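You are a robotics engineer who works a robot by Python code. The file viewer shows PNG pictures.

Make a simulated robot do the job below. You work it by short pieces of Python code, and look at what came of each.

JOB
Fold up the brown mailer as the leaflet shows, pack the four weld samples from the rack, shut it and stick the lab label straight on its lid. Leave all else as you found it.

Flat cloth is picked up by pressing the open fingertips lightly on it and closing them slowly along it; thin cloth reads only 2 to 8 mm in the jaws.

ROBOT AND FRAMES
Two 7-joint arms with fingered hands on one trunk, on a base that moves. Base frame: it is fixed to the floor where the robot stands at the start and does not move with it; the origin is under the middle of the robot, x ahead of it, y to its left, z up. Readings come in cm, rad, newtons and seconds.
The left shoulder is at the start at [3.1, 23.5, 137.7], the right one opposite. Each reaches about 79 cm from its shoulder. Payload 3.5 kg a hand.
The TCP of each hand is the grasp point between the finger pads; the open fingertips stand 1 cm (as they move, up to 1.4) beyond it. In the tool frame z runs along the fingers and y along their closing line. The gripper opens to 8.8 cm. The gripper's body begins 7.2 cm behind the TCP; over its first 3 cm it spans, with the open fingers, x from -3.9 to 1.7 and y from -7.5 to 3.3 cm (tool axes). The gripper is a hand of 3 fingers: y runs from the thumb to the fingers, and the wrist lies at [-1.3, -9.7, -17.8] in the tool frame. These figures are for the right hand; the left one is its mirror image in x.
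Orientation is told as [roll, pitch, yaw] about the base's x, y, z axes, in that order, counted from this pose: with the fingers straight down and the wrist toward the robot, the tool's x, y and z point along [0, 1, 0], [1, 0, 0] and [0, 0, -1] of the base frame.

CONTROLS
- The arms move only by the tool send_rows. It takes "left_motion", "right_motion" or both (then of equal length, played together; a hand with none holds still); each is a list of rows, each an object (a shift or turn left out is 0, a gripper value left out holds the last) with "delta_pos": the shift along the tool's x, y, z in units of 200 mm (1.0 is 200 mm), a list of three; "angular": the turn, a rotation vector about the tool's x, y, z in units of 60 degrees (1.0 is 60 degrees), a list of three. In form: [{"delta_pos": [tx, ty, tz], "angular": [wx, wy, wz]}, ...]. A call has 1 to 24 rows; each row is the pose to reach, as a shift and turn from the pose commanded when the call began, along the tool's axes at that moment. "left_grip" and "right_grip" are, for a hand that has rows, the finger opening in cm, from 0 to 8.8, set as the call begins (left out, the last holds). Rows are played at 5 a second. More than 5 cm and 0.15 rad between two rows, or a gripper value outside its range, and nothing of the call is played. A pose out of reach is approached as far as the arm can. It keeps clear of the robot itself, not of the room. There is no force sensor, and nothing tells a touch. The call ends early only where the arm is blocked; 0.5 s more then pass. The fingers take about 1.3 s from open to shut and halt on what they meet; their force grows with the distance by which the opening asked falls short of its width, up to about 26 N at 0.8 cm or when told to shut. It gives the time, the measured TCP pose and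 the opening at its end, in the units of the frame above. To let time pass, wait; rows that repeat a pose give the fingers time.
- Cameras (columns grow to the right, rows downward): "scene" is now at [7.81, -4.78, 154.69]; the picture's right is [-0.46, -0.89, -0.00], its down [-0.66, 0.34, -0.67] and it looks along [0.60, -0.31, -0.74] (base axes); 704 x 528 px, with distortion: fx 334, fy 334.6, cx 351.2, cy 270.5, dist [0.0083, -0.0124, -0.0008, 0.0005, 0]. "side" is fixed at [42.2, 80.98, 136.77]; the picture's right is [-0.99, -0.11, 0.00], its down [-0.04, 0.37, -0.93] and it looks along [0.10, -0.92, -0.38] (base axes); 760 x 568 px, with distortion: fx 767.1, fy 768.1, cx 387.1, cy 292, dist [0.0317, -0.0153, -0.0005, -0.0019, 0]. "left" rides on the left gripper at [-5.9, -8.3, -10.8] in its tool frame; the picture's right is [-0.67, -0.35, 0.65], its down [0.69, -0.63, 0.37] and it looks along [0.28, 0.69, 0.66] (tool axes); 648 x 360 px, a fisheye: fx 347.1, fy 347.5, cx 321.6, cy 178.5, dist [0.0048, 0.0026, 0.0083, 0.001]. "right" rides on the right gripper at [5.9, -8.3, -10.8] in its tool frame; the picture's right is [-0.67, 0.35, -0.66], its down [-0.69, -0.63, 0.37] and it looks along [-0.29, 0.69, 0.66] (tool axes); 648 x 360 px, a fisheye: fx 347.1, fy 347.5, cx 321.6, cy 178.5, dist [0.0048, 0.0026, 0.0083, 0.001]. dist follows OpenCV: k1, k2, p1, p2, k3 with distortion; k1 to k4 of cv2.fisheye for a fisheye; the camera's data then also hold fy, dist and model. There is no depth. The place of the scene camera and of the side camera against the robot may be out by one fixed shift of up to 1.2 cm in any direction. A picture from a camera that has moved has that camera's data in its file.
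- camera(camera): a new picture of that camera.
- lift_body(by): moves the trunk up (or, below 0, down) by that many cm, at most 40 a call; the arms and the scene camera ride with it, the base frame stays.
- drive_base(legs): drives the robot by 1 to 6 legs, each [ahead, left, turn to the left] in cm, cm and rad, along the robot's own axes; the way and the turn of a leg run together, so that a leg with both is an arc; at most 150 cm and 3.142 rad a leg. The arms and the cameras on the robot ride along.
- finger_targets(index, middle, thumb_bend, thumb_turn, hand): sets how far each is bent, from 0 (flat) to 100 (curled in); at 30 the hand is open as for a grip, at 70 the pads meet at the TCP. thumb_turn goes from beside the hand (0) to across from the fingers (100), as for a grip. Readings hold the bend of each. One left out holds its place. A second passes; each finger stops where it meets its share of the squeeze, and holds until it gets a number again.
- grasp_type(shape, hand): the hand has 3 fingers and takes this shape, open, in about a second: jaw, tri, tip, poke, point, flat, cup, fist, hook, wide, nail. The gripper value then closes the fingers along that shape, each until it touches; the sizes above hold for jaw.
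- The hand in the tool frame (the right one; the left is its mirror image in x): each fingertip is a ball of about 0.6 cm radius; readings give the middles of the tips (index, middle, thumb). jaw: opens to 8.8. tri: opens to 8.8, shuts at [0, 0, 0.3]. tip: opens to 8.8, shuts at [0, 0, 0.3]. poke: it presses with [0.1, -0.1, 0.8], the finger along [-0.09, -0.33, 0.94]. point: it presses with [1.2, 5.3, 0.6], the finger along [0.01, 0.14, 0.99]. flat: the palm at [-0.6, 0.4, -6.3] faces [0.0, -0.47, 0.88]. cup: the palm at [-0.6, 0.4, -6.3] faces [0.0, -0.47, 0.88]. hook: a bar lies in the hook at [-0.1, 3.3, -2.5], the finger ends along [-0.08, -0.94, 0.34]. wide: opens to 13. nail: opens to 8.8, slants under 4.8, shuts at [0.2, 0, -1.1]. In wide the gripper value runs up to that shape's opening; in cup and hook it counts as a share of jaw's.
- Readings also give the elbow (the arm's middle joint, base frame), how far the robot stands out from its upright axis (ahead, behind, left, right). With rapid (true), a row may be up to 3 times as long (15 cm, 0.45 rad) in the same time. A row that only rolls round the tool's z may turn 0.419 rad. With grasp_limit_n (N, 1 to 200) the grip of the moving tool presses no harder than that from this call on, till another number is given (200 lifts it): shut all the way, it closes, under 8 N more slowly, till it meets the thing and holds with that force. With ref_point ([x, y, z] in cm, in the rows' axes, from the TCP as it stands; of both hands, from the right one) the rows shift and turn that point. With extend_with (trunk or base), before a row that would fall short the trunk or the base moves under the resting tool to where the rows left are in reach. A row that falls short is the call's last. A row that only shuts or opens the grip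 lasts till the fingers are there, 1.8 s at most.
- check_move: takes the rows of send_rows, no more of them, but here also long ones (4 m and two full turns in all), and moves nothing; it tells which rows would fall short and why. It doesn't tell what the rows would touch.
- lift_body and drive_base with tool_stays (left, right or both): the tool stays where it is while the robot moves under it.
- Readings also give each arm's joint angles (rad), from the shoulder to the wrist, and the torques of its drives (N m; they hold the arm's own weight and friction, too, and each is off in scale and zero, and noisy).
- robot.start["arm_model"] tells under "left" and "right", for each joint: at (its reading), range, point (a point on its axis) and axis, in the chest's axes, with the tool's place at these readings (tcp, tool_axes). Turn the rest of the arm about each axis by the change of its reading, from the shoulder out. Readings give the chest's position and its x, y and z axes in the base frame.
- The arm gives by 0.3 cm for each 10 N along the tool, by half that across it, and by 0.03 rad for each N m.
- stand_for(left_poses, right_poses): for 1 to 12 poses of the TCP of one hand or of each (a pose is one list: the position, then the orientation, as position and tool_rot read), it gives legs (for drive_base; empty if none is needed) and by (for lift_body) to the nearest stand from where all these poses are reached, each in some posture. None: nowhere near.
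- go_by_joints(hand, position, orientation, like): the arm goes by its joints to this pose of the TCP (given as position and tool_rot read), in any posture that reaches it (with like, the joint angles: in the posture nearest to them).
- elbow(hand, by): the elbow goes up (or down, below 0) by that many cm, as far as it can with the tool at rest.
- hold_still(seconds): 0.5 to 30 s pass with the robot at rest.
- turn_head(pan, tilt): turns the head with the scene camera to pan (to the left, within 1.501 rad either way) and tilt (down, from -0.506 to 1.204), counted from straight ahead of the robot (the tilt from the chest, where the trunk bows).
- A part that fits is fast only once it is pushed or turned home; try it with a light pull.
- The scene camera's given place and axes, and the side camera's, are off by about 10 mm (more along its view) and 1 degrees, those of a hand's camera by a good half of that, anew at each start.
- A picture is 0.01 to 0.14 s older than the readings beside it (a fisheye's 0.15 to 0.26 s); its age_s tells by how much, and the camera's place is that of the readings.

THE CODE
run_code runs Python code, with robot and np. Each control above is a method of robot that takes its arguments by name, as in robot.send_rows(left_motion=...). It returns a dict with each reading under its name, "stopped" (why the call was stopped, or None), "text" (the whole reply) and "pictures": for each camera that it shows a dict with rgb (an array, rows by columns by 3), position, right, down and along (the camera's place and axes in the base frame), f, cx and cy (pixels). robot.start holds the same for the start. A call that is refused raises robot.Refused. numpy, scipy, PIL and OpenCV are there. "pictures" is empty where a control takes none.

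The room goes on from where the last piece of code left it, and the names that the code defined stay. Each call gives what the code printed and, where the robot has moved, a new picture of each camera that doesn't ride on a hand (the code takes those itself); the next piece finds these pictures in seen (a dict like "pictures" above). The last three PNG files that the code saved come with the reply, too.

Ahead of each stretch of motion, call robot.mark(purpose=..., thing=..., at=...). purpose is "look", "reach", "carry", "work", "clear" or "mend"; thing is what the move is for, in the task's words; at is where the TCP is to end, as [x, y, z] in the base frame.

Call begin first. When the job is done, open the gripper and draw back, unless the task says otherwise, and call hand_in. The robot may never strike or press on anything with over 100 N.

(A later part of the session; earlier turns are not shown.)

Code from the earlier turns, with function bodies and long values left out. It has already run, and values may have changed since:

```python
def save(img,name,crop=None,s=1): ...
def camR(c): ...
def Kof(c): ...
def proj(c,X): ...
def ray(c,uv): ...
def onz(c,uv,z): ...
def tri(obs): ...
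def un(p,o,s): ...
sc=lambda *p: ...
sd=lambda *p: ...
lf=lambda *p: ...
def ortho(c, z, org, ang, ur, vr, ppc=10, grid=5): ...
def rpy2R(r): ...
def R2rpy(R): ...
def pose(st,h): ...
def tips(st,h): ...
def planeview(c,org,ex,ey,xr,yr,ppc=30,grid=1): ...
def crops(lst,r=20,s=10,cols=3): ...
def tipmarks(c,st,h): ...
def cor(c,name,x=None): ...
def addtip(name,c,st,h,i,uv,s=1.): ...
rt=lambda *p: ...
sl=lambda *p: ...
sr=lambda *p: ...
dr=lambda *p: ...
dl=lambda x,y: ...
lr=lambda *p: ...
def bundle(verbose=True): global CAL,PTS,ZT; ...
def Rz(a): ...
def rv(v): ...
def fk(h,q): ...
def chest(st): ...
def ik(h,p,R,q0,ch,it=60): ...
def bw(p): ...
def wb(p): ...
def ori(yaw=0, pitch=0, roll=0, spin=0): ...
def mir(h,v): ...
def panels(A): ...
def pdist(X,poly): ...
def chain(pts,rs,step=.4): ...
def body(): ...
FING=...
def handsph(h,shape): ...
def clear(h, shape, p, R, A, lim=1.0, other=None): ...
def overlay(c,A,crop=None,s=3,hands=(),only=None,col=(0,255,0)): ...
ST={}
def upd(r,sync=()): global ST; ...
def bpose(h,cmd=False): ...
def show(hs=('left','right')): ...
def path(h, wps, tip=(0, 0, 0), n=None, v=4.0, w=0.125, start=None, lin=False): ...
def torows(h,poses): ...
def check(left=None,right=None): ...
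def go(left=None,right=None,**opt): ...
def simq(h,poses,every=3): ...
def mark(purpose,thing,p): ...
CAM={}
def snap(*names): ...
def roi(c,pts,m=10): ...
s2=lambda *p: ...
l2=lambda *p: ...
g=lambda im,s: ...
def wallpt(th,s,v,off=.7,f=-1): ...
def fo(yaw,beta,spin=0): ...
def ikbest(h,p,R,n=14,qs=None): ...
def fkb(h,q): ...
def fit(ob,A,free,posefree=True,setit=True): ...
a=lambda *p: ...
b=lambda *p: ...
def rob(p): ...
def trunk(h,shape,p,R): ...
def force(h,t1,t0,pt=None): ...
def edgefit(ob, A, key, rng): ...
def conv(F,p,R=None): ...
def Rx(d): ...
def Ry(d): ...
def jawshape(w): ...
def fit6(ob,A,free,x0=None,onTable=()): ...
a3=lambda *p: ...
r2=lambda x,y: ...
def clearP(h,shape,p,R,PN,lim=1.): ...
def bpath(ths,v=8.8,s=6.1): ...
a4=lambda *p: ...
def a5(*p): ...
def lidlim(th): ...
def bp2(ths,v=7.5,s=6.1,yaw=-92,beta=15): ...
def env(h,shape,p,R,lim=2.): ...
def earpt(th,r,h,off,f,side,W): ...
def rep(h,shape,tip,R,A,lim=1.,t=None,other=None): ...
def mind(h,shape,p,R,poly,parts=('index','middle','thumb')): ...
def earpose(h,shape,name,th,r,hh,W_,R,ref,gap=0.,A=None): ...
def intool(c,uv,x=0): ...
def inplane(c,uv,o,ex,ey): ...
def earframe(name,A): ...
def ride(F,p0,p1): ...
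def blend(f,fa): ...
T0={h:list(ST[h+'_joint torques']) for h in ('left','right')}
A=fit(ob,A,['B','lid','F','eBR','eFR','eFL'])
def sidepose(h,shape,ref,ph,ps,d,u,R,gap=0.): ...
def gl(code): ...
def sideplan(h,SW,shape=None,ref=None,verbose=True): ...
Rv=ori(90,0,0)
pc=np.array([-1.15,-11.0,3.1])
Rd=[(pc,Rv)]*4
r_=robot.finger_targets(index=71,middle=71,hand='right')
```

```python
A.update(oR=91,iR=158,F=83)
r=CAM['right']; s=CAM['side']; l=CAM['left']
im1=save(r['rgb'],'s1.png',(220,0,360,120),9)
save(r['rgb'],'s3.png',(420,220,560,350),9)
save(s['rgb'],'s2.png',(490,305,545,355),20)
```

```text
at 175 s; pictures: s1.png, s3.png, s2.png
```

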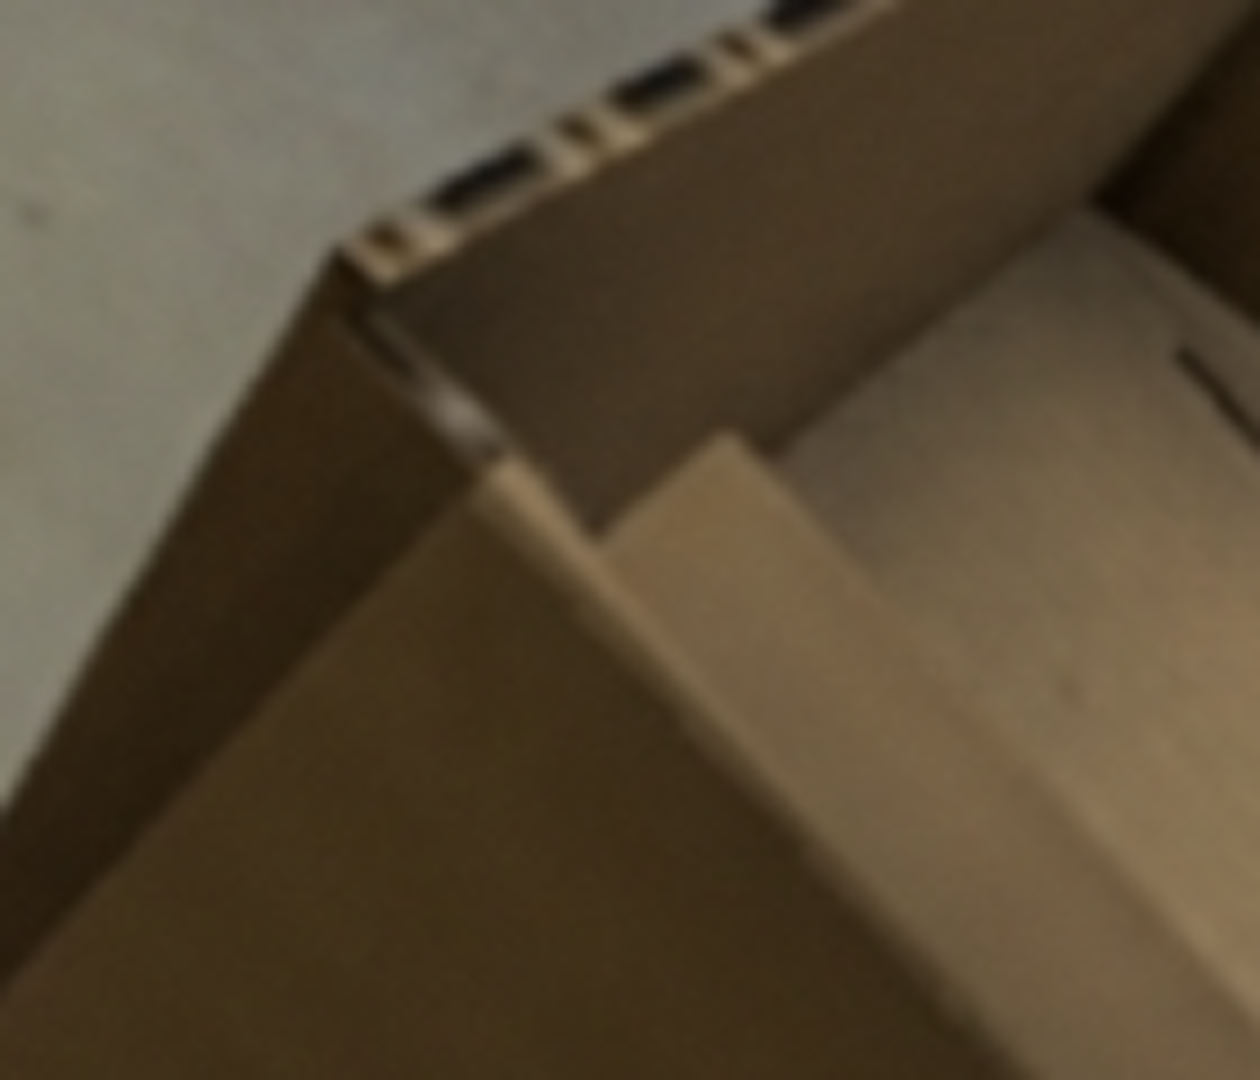

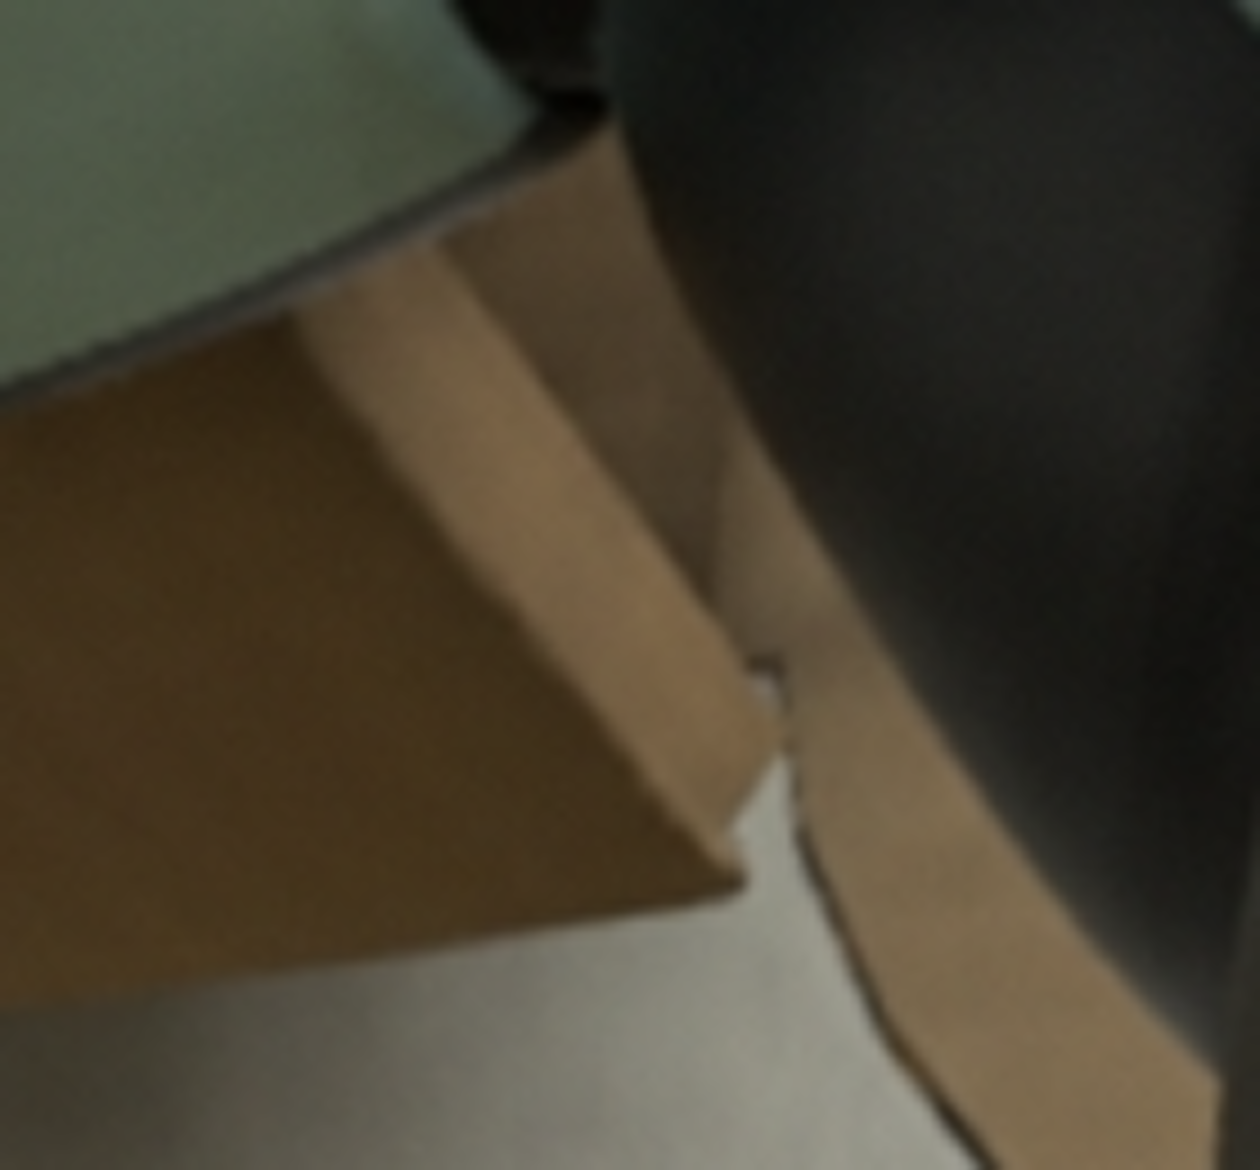

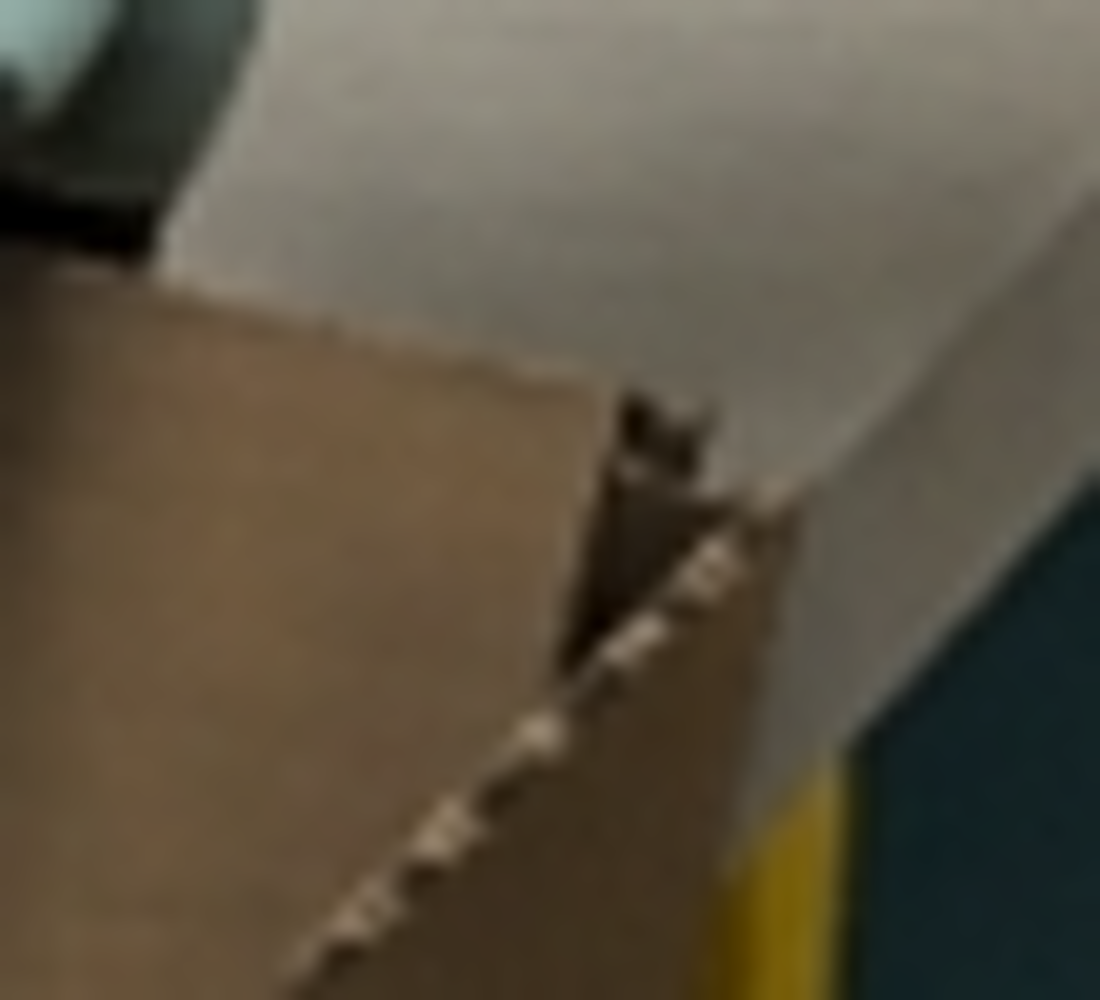

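```python
def onu(c,uv,u): return inplane(c,uv,np.array([u,0,0.]),np.array([0,1.,0]),np.array([0,0,1.]))
f1=lambda *p: un(p,(220,0),9); f2=lambda *p: un(p,(420,220),9)
for u in (-7.5,-7.3,-7.1,-6.9):
    print(u,'outer top',onu(r,f1(485,480),u).round(2),onu(r,f1(520,455),u).round(2),'rim',onu(r,f1(600,545),u).round(2),onu(r,f1(730,430),u).round(2),'base corner',onu(r,r2(327,936),u).round(2))
for u in (7.5,7.3,7.1,6.9):
    print(u,'outer top',onu(r,f2(748,885),u).round(2),'rim',onu(r,f2(730,830),u).round(2),onu(r,f2(785,745),u).round(2),onu(r,f2(780,715),u).round(2))
c=CAM['scene']; f3=lambda *p: un(p,(330,190),7)
print(tri([(c,f3(762,800)),(r,f1(485,480))]),[wb(tri([(c,a_),(r,b_)])[0]).round(2) for a_,b_ in ((f3(760,803),f1(485,480)),(f3(748,783),f1(600,545)),(f3(722,786),f1(730,430)))])
save(overlay(r,A,(200,0,400,200),6,only=['oR','rR','iR','eFR']),'s1.png')
show()
```

```text
-7.5 outer top [-11.6    7.65] [-11.33   7.64] rim [-2.35  1.49] [-1.49  2.33] base corner [-9.94 -2.4 ]
-7.3 outer top [-13.72   9.14] [-13.53   9.13] rim [-6.82  4.54] [-6.19  5.17] base corner [-12.49   1.65]
-7.1 outer top [-15.85  10.63] [-15.72  10.63] rim [-11.3   7.6] [-10.88   8.02] base corner [-15.04   5.69]
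-6.9 outer top [-17.98  12.13] [-17.92  12.12] rim [-15.78  10.66] [-15.57  10.86] base corner [-17.59   9.73]
7.5 outer top [-11.19   7.45] rim [-10.82   7.32] [-10.35   7.63] [-10.14   7.59]
7.3 outer top [-11.32   7.54] rim [-10.95   7.41] [-10.48   7.71] [-10.28   7.67]
7.1 outer top [-11.44   7.62] rim [-11.08   7.5 ] [-10.62   7.79] [-10.42   7.75]
6.9 outer top [-11.56   7.71] rim [-11.21   7.58] [-10.75   7.87] [-10.55   7.84]
(array([ 32.21, -30.17,  87.9 ]), [0.16912445169687243, 0.16912445169686427]) [array([ -7.39, -11.33,   7.54]), array([ -6.96, -11.13,   7.57]), array([ -7.05, -10.5 ,   7.82])]
left wide tcp [ 2.16 10.86 -0.68] err [-0.19 -0.15  0.77] 0.019 w 12.94 bend [13.0, 15.0, 0.0, 100.0]
   tips [[0.43, 3.98, 0.65], [1.89, 3.67, 0.54], [3.33, 17.88, 0.54]] tool [[-0.52, 7.09, -1.24], [0.97, 7.15, -1.11], [-0.03, -7.1, -1.32]] 
   q [1.726, 0.752, -2.251, 1.691, -0.133, 0.386, 1.133] elbow [-4.61 35.36 39.89]
right fingers tcp [ -1.02 -10.91   3.29] err [0.13 0.09 0.19] 0.006 w 2.52 bend [45.0, 46.0, 68.0, 100.0]
   tips [[-1.55, -7.53, 2.7], [-0.09, -7.65, 2.81], [-1.02, -11.67, 3.15]] tool [[0.51, 3.38, 0.6], [-0.95, 3.26, 0.49], [0.0, -0.76, 0.14]] 
   q [0.614, 0.881, -0.693, 1.984, 1.78, -1.382, -0.295] elbow [-18.61 -42.42  19.19]
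at 175 s; pictures: s1.png
```

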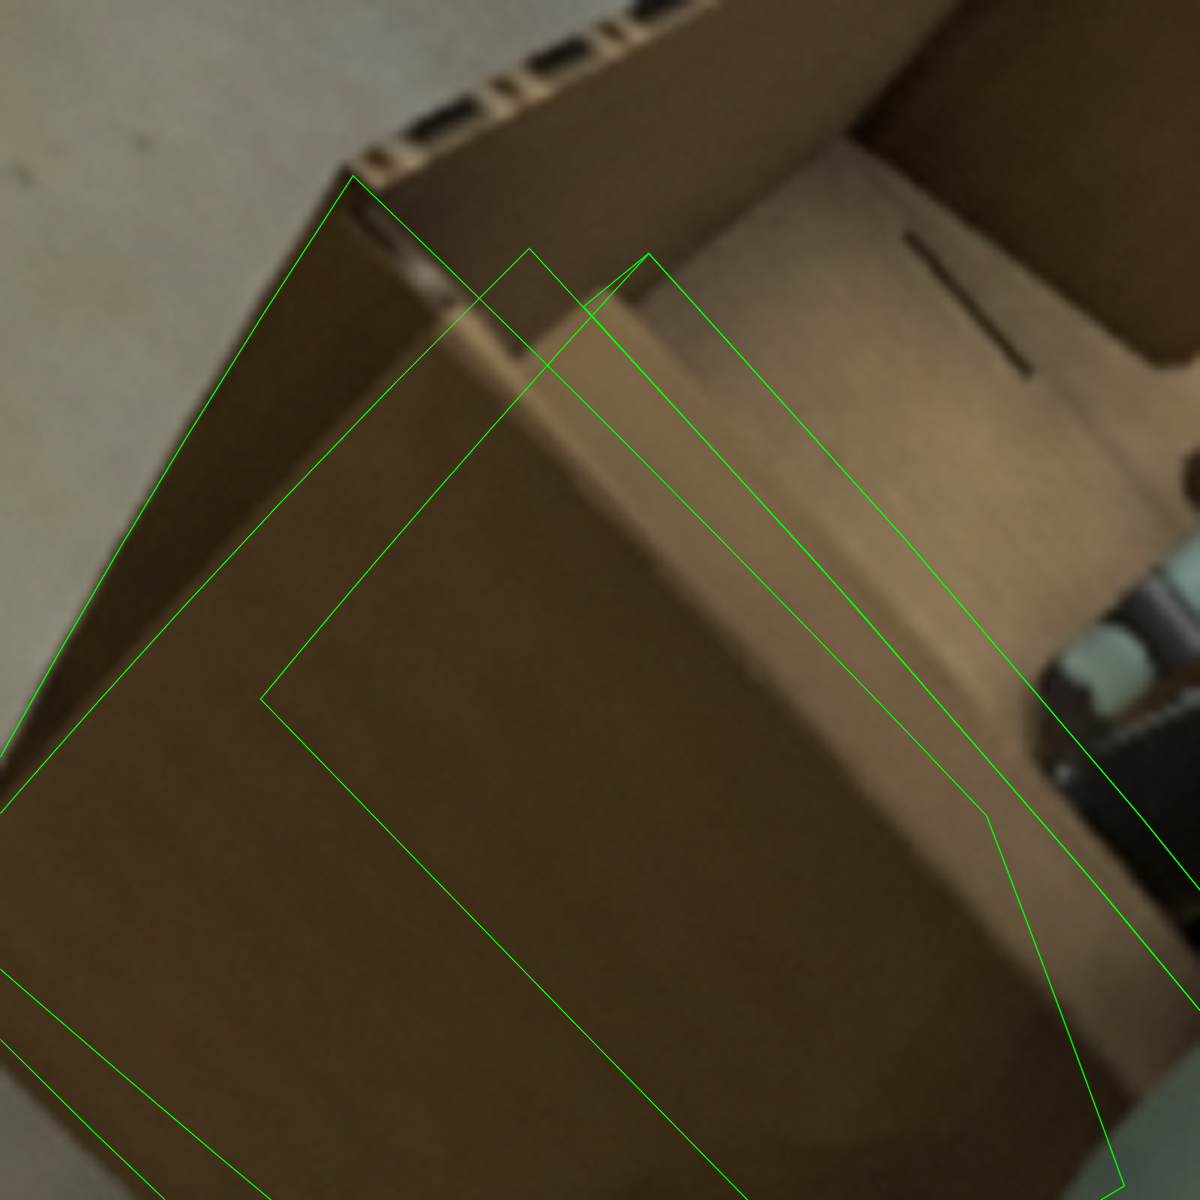

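```python
save(s['rgb'],'s2.png',(420,335,500,385),16)
save(l['rgb'],'s3.png',(180,0,300,130),9)
save(c['rgb'],'s1.png',(385,225,445,325),11)
print(wb(np.array(s['position'])),wb(np.array(l['position'])),wb(np.array(c['position'])))
```

```text
[-43.65  93.72  57.02] [-2.29 20.29 10.62] [-26.33   1.32  52.46]
at 175 s; pictures: s2.png, s3.png, s1.png
```

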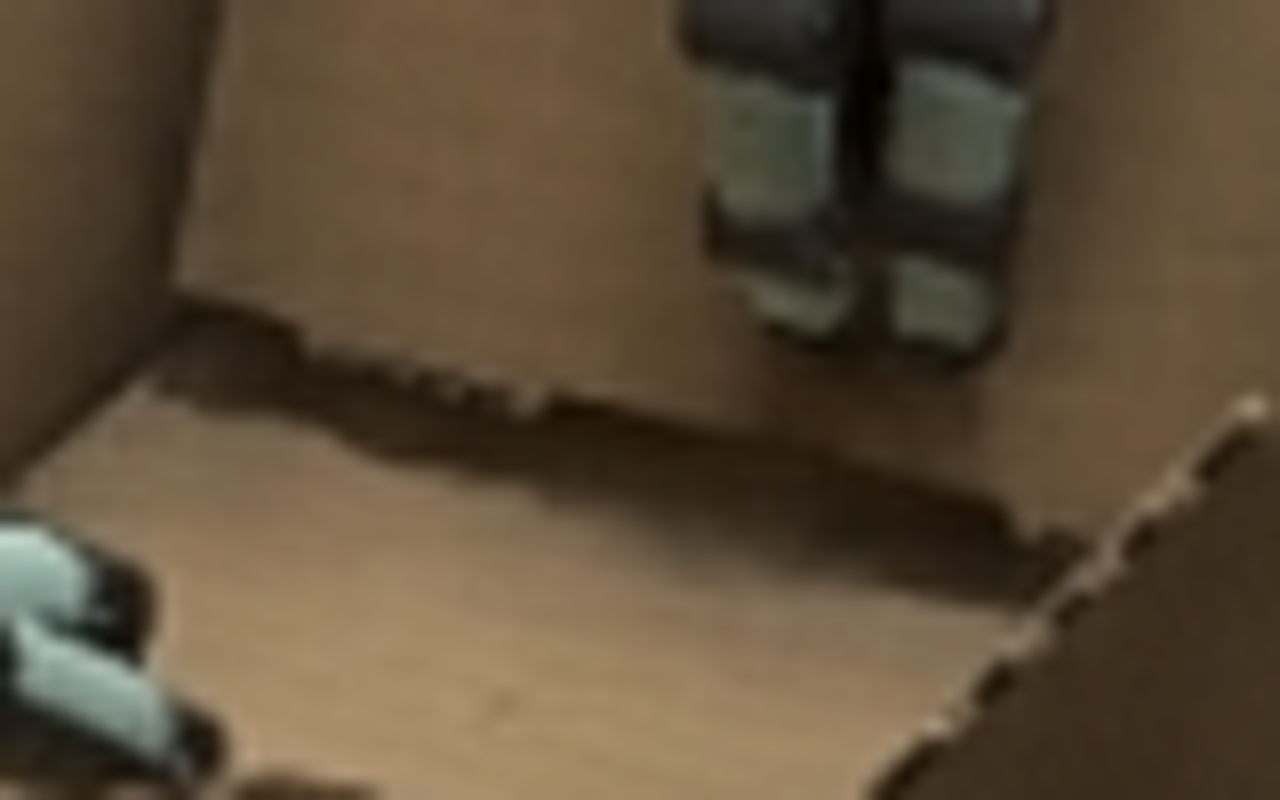

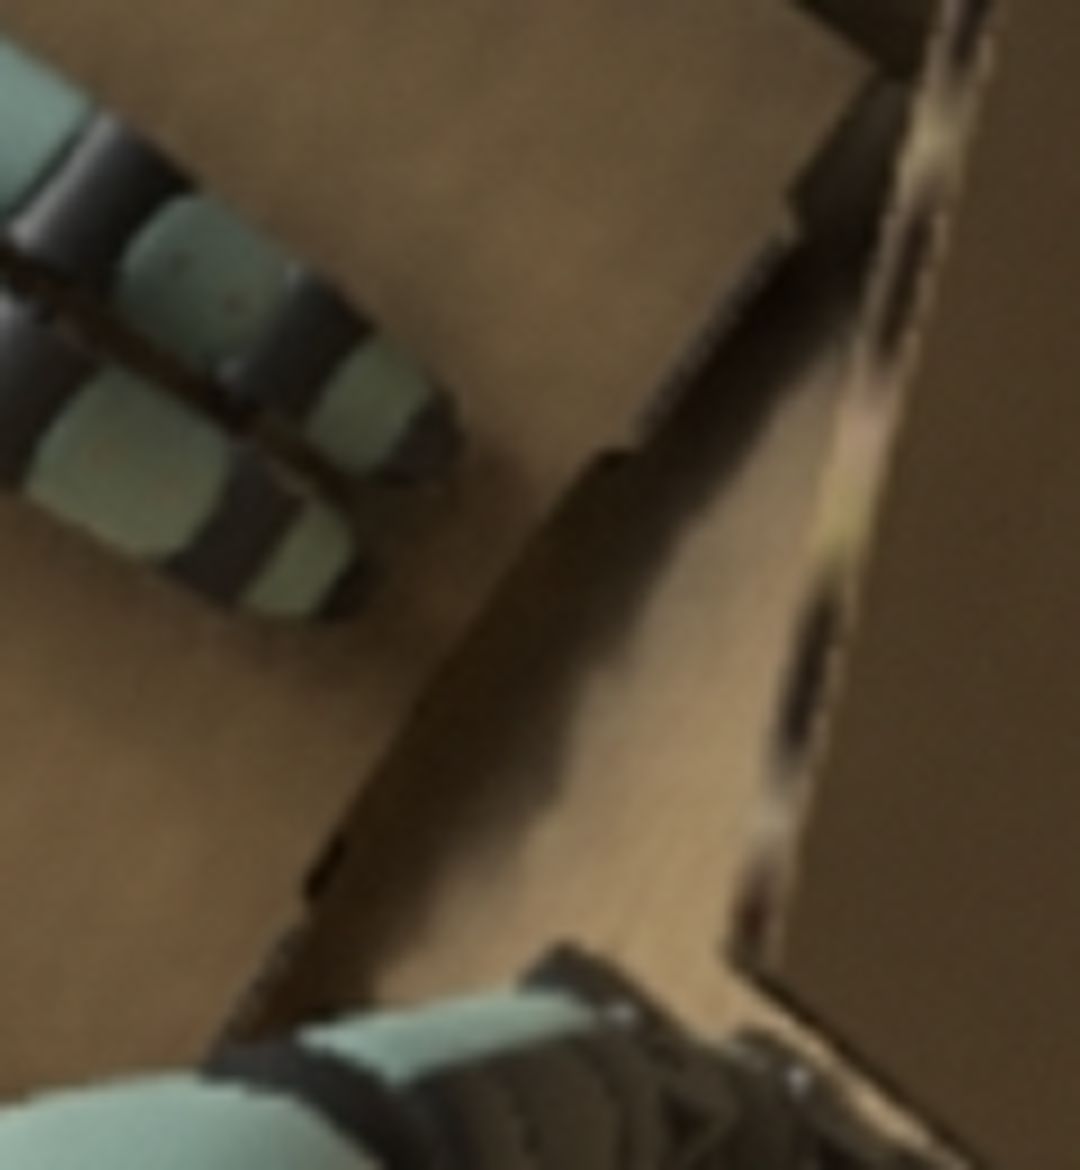

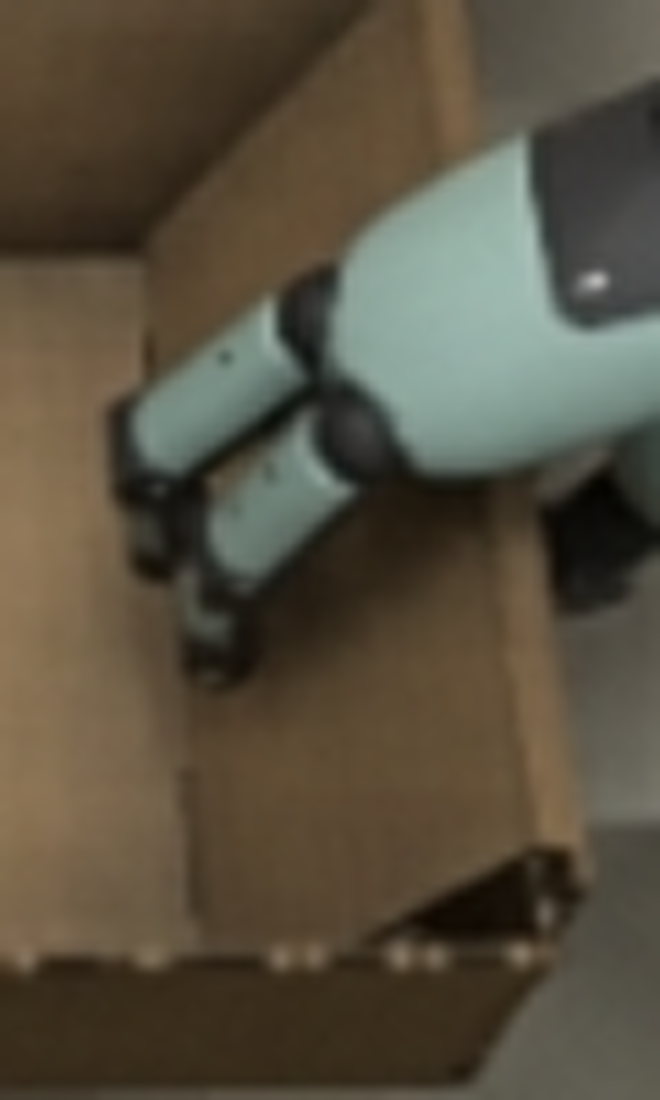

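```python
gs=lambda *p: un(p,(420,335),16); gl_=lambda *p: un(p,(180,0),9); gc=lambda *p: un(p,(385,225),11)
for nm,ob in (('rear corner',[(s,gs(175,290)),(c,gc(145,238))]),('front tab inner',[(l,gl_(632,447)),(s,gs(1020,535)),(c,gc(188,768))]),('front tab inner l+c',[(l,gl_(632,447)),(c,gc(188,768))]),('rear tab inner',[(l,gl_(308,905)),(s,gs(540,410))]),
              ('hinge2 rear',[(s,np.array([439.5,307.5])),(c,f3(648,225))]),('base corner front right',[(c,gc(470,1080)),(r,r2(327,936))])):
    X,e=tri(ob); print(nm,wb(X).round(2),np.round(e,2))
```

```text
rear corner [ 6.88 -7.31  1.29] [0.08 0.08]
front tab inner [-2.64 -7.19  1.  ] [0.11 0.06 0.1 ]
front tab inner l+c [-2.67 -7.2   1.03] [0.1 0.1]
rear tab inner [ 2.28 -6.48  1.35] [0.05 0.05]
hinge2 rear [  7.07 -10.56   8.11] [0.14 0.14]
base corner front right [ -7.3  -11.26  -0.22] [0.1 0.1]
at 175 s; pictures: none, as the robot has not moved
```

```python
TL0=list(ST['left_joint torques']); TR0=list(ST['right_joint torques'])
Rd=[(np.array([-1.15,-11.5,2.85]),Rv),(np.array([-1.15,-12.0,2.6]),Rv)]
mark('work','right inner wall of the mailer',Rd[-1][0]); go(right=Rd)
show(); print(force('left',ST['left_joint torques'],TL0),force('right',ST['right_joint torques'],TR0))
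snap('scene','side','left','right')
save(CAM['scene']['rgb'],'s1.png',(330,190,490,340),7)
save(np.vstack([CAM['left']['rgb'],CAM['right']['rgb']]),'s3.png',None,1.8)
```

```text
left wide tcp [ 2.11 11.07 -0.72] err [-0.24  0.06  0.73] 0.015 w 12.94 bend [13.0, 15.0, 0.0, 100.0]
   tips [[0.38, 4.19, 0.59], [1.76, 3.86, 0.42], [3.23, 18.11, 0.51]] tool [[-0.52, 7.09, -1.24], [0.89, 7.18, -1.05], [-0.08, -7.11, -1.31]] 
   q [1.73, 0.747, -2.255, 1.689, -0.131, 0.387, 1.138] elbow [-3.91 34.72 40.12]
right fingers tcp [ -0.97 -11.64   3.12] err [0.18 0.36 0.52] 0.019 w 2.35 bend [42.0, 43.0, 75.0, 100.0]
   tips [[-1.55, -8.0, 2.78], [-0.13, -8.09, 2.69], [-0.91, -11.79, 3.09]] tool [[0.56, 3.64, 0.4], [-0.86, 3.54, 0.5], [-0.06, -0.15, 0.03]] 
   q [0.593, 0.895, -0.677, 1.979, 1.799, -1.367, -0.337] elbow [-19.32 -42.94  19.31]
[ 0.7  -2.47 -1.07] [ 1.27 11.58  4.69]
at 176 s; pictures: scene, side, s1.png, s3.png
```

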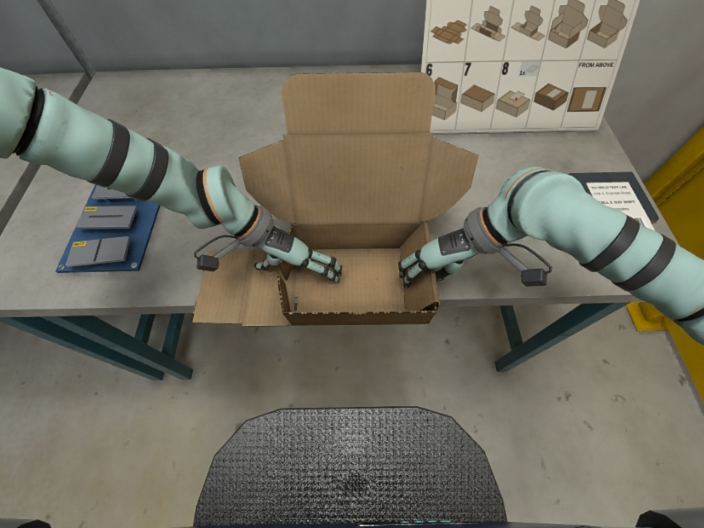

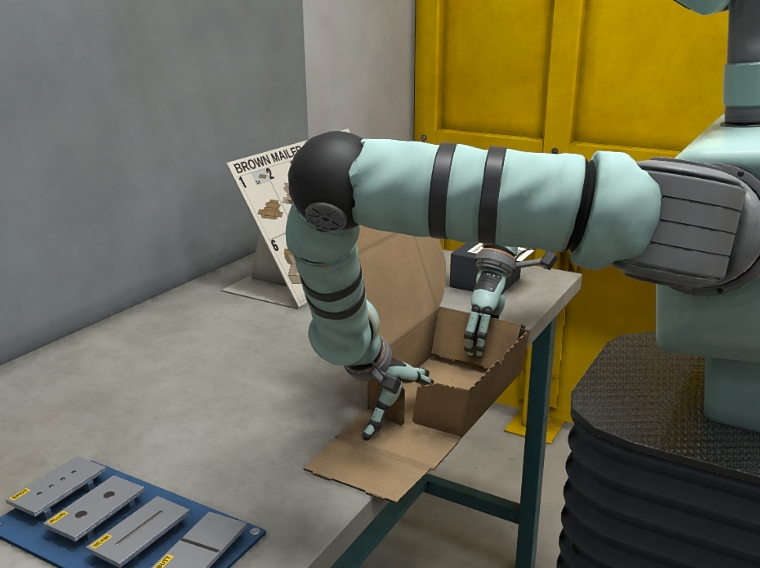

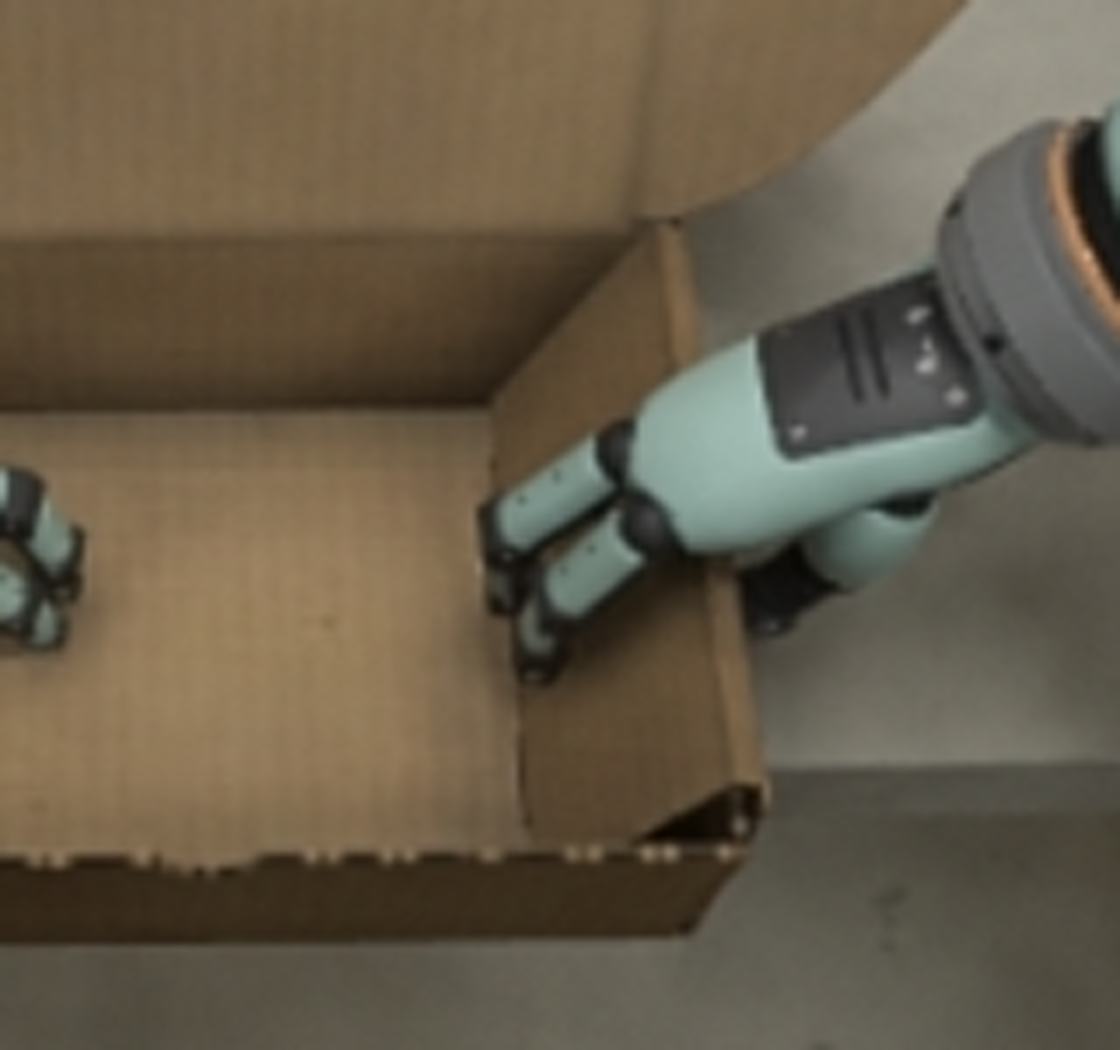

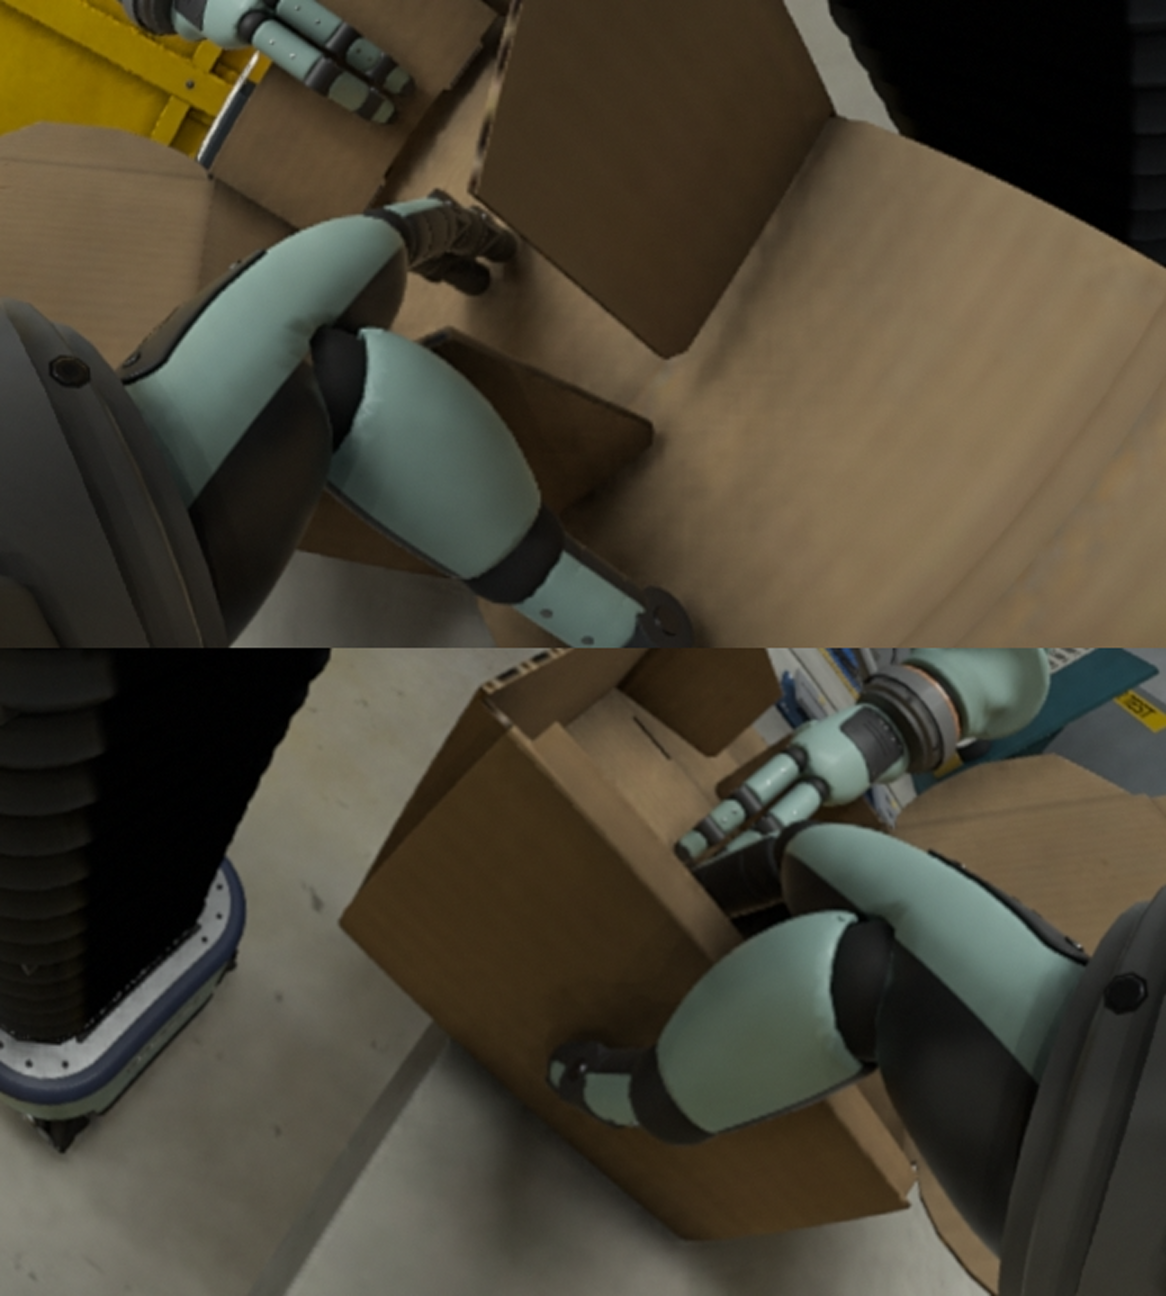

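```python
import inspect
snap('scene','side','left','right')
show()
save(CAM['scene']['rgb'],'a.png',(150,20,500,330),3.6)
im=np.vstack([CAM['left']['rgb'],CAM['right']['rgb']]); save(im,'b.png',None,1.8)
print(proj(CAM['side'],np.array([bw((0,0,0)),bw((0,-11,8)),bw((-8,11,0))])))
save(CAM['side']['rgb'],'c.png',(300,170,520,340),6)
print({k:v for k,v in ST.items() if k not in('text','pictures')})
print(FING['jaw'],FING['wide'],FING['flat'],FING['point'],FING['long'])
```

```text
left wide tcp [ 2.11 11.07 -0.72] err [-0.24  0.06  0.73] 0.015 w 12.94 bend [13.0, 15.0, 0.0, 100.0]
   tips [[0.38, 4.19, 0.59], [1.76, 3.86, 0.42], [3.23, 18.11, 0.51]] tool [[-0.52, 7.09, -1.24], [0.89, 7.18, -1.05], [-0.08, -7.11, -1.31]] 
   q [1.73, 0.747, -2.255, 1.689, -0.131, 0.387, 1.138] elbow [-3.91 34.72 40.12]
right fingers tcp [ -0.97 -11.64   3.12] err [0.18 0.36 0.52] 0.019 w 2.35 bend [42.0, 43.0, 75.0, 100.0]
   tips [[-1.55, -8.0, 2.78], [-0.13, -8.09, 2.69], [-0.91, -11.79, 3.09]] tool [[0.56, 3.64, 0.4], [-0.86, 3.54, 0.5], [-0.06, -0.15, 0.03]] 
   q [0.593, 0.895, -0.677, 1.979, 1.799, -1.367, -0.337] elbow [-19.32 -42.94  19.31]
[[448.32 388.57]
 [479.73 315.19]
 [466.11 437.3 ]]
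{'stopped': None, 'clock': 175.6, 'left_position': [49.85, -13.36, 79.6], 'left_tool_rot': [0.009, -0.011, -2.152], 'left_gripper_width': 12.94, 'left_shape': 'wide', 'left_bend': [13.0, 15.0, 0.0, 100.0], 'left_fingertips': [[-0.52, 7.09, -1.24], [0.89, 7.18, -1.05], [-0.08, -7.11, -1.31]], 'left_joint angles': [1.73, 0.747, -2.255, 1.689, -0.131, 0.387, 1.138], 'left_joint torques': [6.04, 2.95, -2.19, -0.87, -0.88, -0.71, -0.17], 'left_elbow': [53.76, 10.73, 120.44], 'right_position': [37.97, -32.96, 83.44], 'right_tool_rot': [-0.002, -0.018, 1.167], 'right_gripper_width': 2.35, 'right_shape': 'fingers', 'right_bend': [42.0, 43.0, 75.0, 100.0], 'right_fingertips': [[0.56, 3.64, 0.4], [-0.86, 3.54, 0.5], [-0.06, -0.15, 0.03]], 'right_joint angles': [0.593, 0.895, -0.677, 1.979, 1.799, -1.367, -0.337], 'right_joint torques': [3.73, 7.71, 1.96, -0.72, -0.87, -1.25, -0.1], 'right_elbow': [8.66, -54.35, 99.63], 'trunk travel left (down, up)': [-24.2, 21.3], 'robot x, y, heading': [7.92, -5.53, -0.403], 'stands out': [49.7, 24.2, 40.4, 52.1], 'chest position': [8.64, -5.55, 116.66], 'chest axes': [[0.9127, -0.3901, -0.1212], [0.393, 0.9195, -0.0002], [0.1115, -0.0474, 0.9926]], 'head pan, tilt': [0.0, 0.951], 'arm_model': {'left': {'at': [1.56155, 0.32777, -1.32802, 1.5982, 1.5036, -1.84534, 2.18899], 'range': [[-1.15192, 2.96706], [-0.40143, 2.56563], [-2.56563, 2.56563], [0.03491, 2.51327], [-2.86234, 2.86234], [-2.86234, 2.86234], [-3.00197, 3.00197]], 'point': [[3.94, 17.55, 0.09], [5.93, 23.71, 1.96], [14.96, 23.97, 1.96], [36.12, 21.7, 1.79], [39.02, 12.57, 1.28], [39.06, -6.83, 0.2], [42.38, -6.84, -4.18]], 'axis': [[0.0001, -0.9559, -0.2938], [0.0088, -0.2938, 0.9558], [-0.9996, -0.0292, 0.0003], [-0.0019, 0.0555, -0.9985], [-0.0017, 0.9985, 0.0555], [-0.865, 0.501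, -0.0287], [-0.6038, 0.0016, 0.7972]], 'slides': [False, False, False, False, False, False, False], 'tcp': [48.79, -8.14, -17.55], 'tool_axes': [[-0.0009, 1.0, -0.0027], [1.0, 0.0009, 0.0025], [0.0025, -0.0027, -1.0]]}, 'right': {'at': [-0.90408, 0.6182, 0.90897, 1.99474, 1.83609, -1.34792, -0.26494], 'range': [[-1.15192, 2.96706], [-0.40143, 2.56563], [-2.56563, 2.56563], [0.03491, 2.51327], [-2.86234, 2.86234], [-2.86234, 2.86234], [-3.00197, 3.00197]], 'point': [[3.94, -17.05, 0.15], [2.38, -23.57, 0.89], [-4.37, -27.84, -3.34], [-18.44, -40.17, -13.48], [-12.13, -47.38, -13.83], [4.01, -58.02, -11.73], [7.33, -58.03, -16.11]], 'axis': [[-0.0001, -0.9548, 0.2973], [-0.6187, 0.2336, 0.7501], [-0.7463, -0.4732, -0.4681], [-0.3371, -0.3377, 0.8788], [0.8301, -0.547, 0.1082], [0.1205, -0.837, -0.5338], [0.6035, -0.0022, -0.7974]], 'slides': [False, False, False, False, False, False, False], 'tcp': [13.74, -56.79, -29.49], 'tool_axes': [[0.0006, 1.0, -0.0023], [1.0, -0.0006, 0.0021], [0.0021, -0.0023, -1.0]]}}, 'taken': '', "left joints allow a turn about the tool's z of": [3.316, -2.269], "right joints allow a turn about the tool's z of": [2.443, -4.014]}
{'index': [(1.1, 2.3, -6.6), (0.8, 3.7, -3.3), (0.6, 4.6, -1), (0.5, 4.93, 0.2)], 'middle': [(-1.4, 2.8, -6.7), (-1.1, 5.5, -3.4), (-0.95, 5.6, -0.9), (-0.87, 4.97, 0.3)], 'thumb': [(0.6, -2.2, -7.5), (0.3, -3.6, -4.5), (0.1, -4.4, -1.8), (0, -5, 0.12)]} {'index': [(1.1, 2.4, -6.5), (0.9, 4.9, -3.9), (0.65, 6.4, -2.3), (0.53, 7.08, -1.3)], 'middle': [(-1.4, 2.8, -6.6), (-1.15, 6.0, -3.9), (-1.0, 7.0, -2.1), (-0.88, 7.09, -0.95)], 'thumb': [(0.6, -2.2, -7.5), (0.4, -4.2, -4.8), (0.2, -5.7, -2.6), (0, -6.9, -1.1)]} {'index': [(1.1, 2.5, -6.4), (1.05, 5.4, -4.1), (1.0, 7.0, -2.85), (1.0, 8.05, -2.03)], 'middle': [(-1.4, 2.8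, -6.5), (-1.2, 6.1, -3.9), (-1.1, 7.8, -2.5), (-0.85, 8.87, -1.73)], 'thumb': [(0.9, -2.2, -7.5), (2.6, 0.5, -6), (3.2, 2.9, -4.9), (3.5, 4.8, -4.1)]} {'index': [(1.1, 2.3, -6.6), (1.15, 4.2, -3.4), (1.16, 5.05, -1.3), (1.16, 5.28, 0)], 'middle': [(-1.4, 2.8, -6.7), (-1.1, 2.1, -2.5), (-0.9, -0.2, -3.3), (-0.8, -0.57, -4.82)], 'thumb': [(0.9, -2.2, -7.5), (1.5, -1.6, -4.3), (1.6, 0.6, -2.6), (1.5, 2.62, -2.31)]} {'index': [(1.1, 2.5, -6.4), (1.05, 5.4, -4.1), (1.0, 7.0, -2.85), (1.0, 8.05, -2.03)], 'middle': [(-1.4, 2.8, -6.5), (-1.1, 2.1, -2.3), (-0.9, -0.2, -3.3), (-0.8, -0.57, -4.82)], 'thumb': [(0.9, -2.2, -7.5), (1.5, -1.6, -4.3), (1.6, 0.6, -2.6), (1.5, 2.62, -2.31)]}
at 176 s; pictures: a.png, b.png, c.png
```

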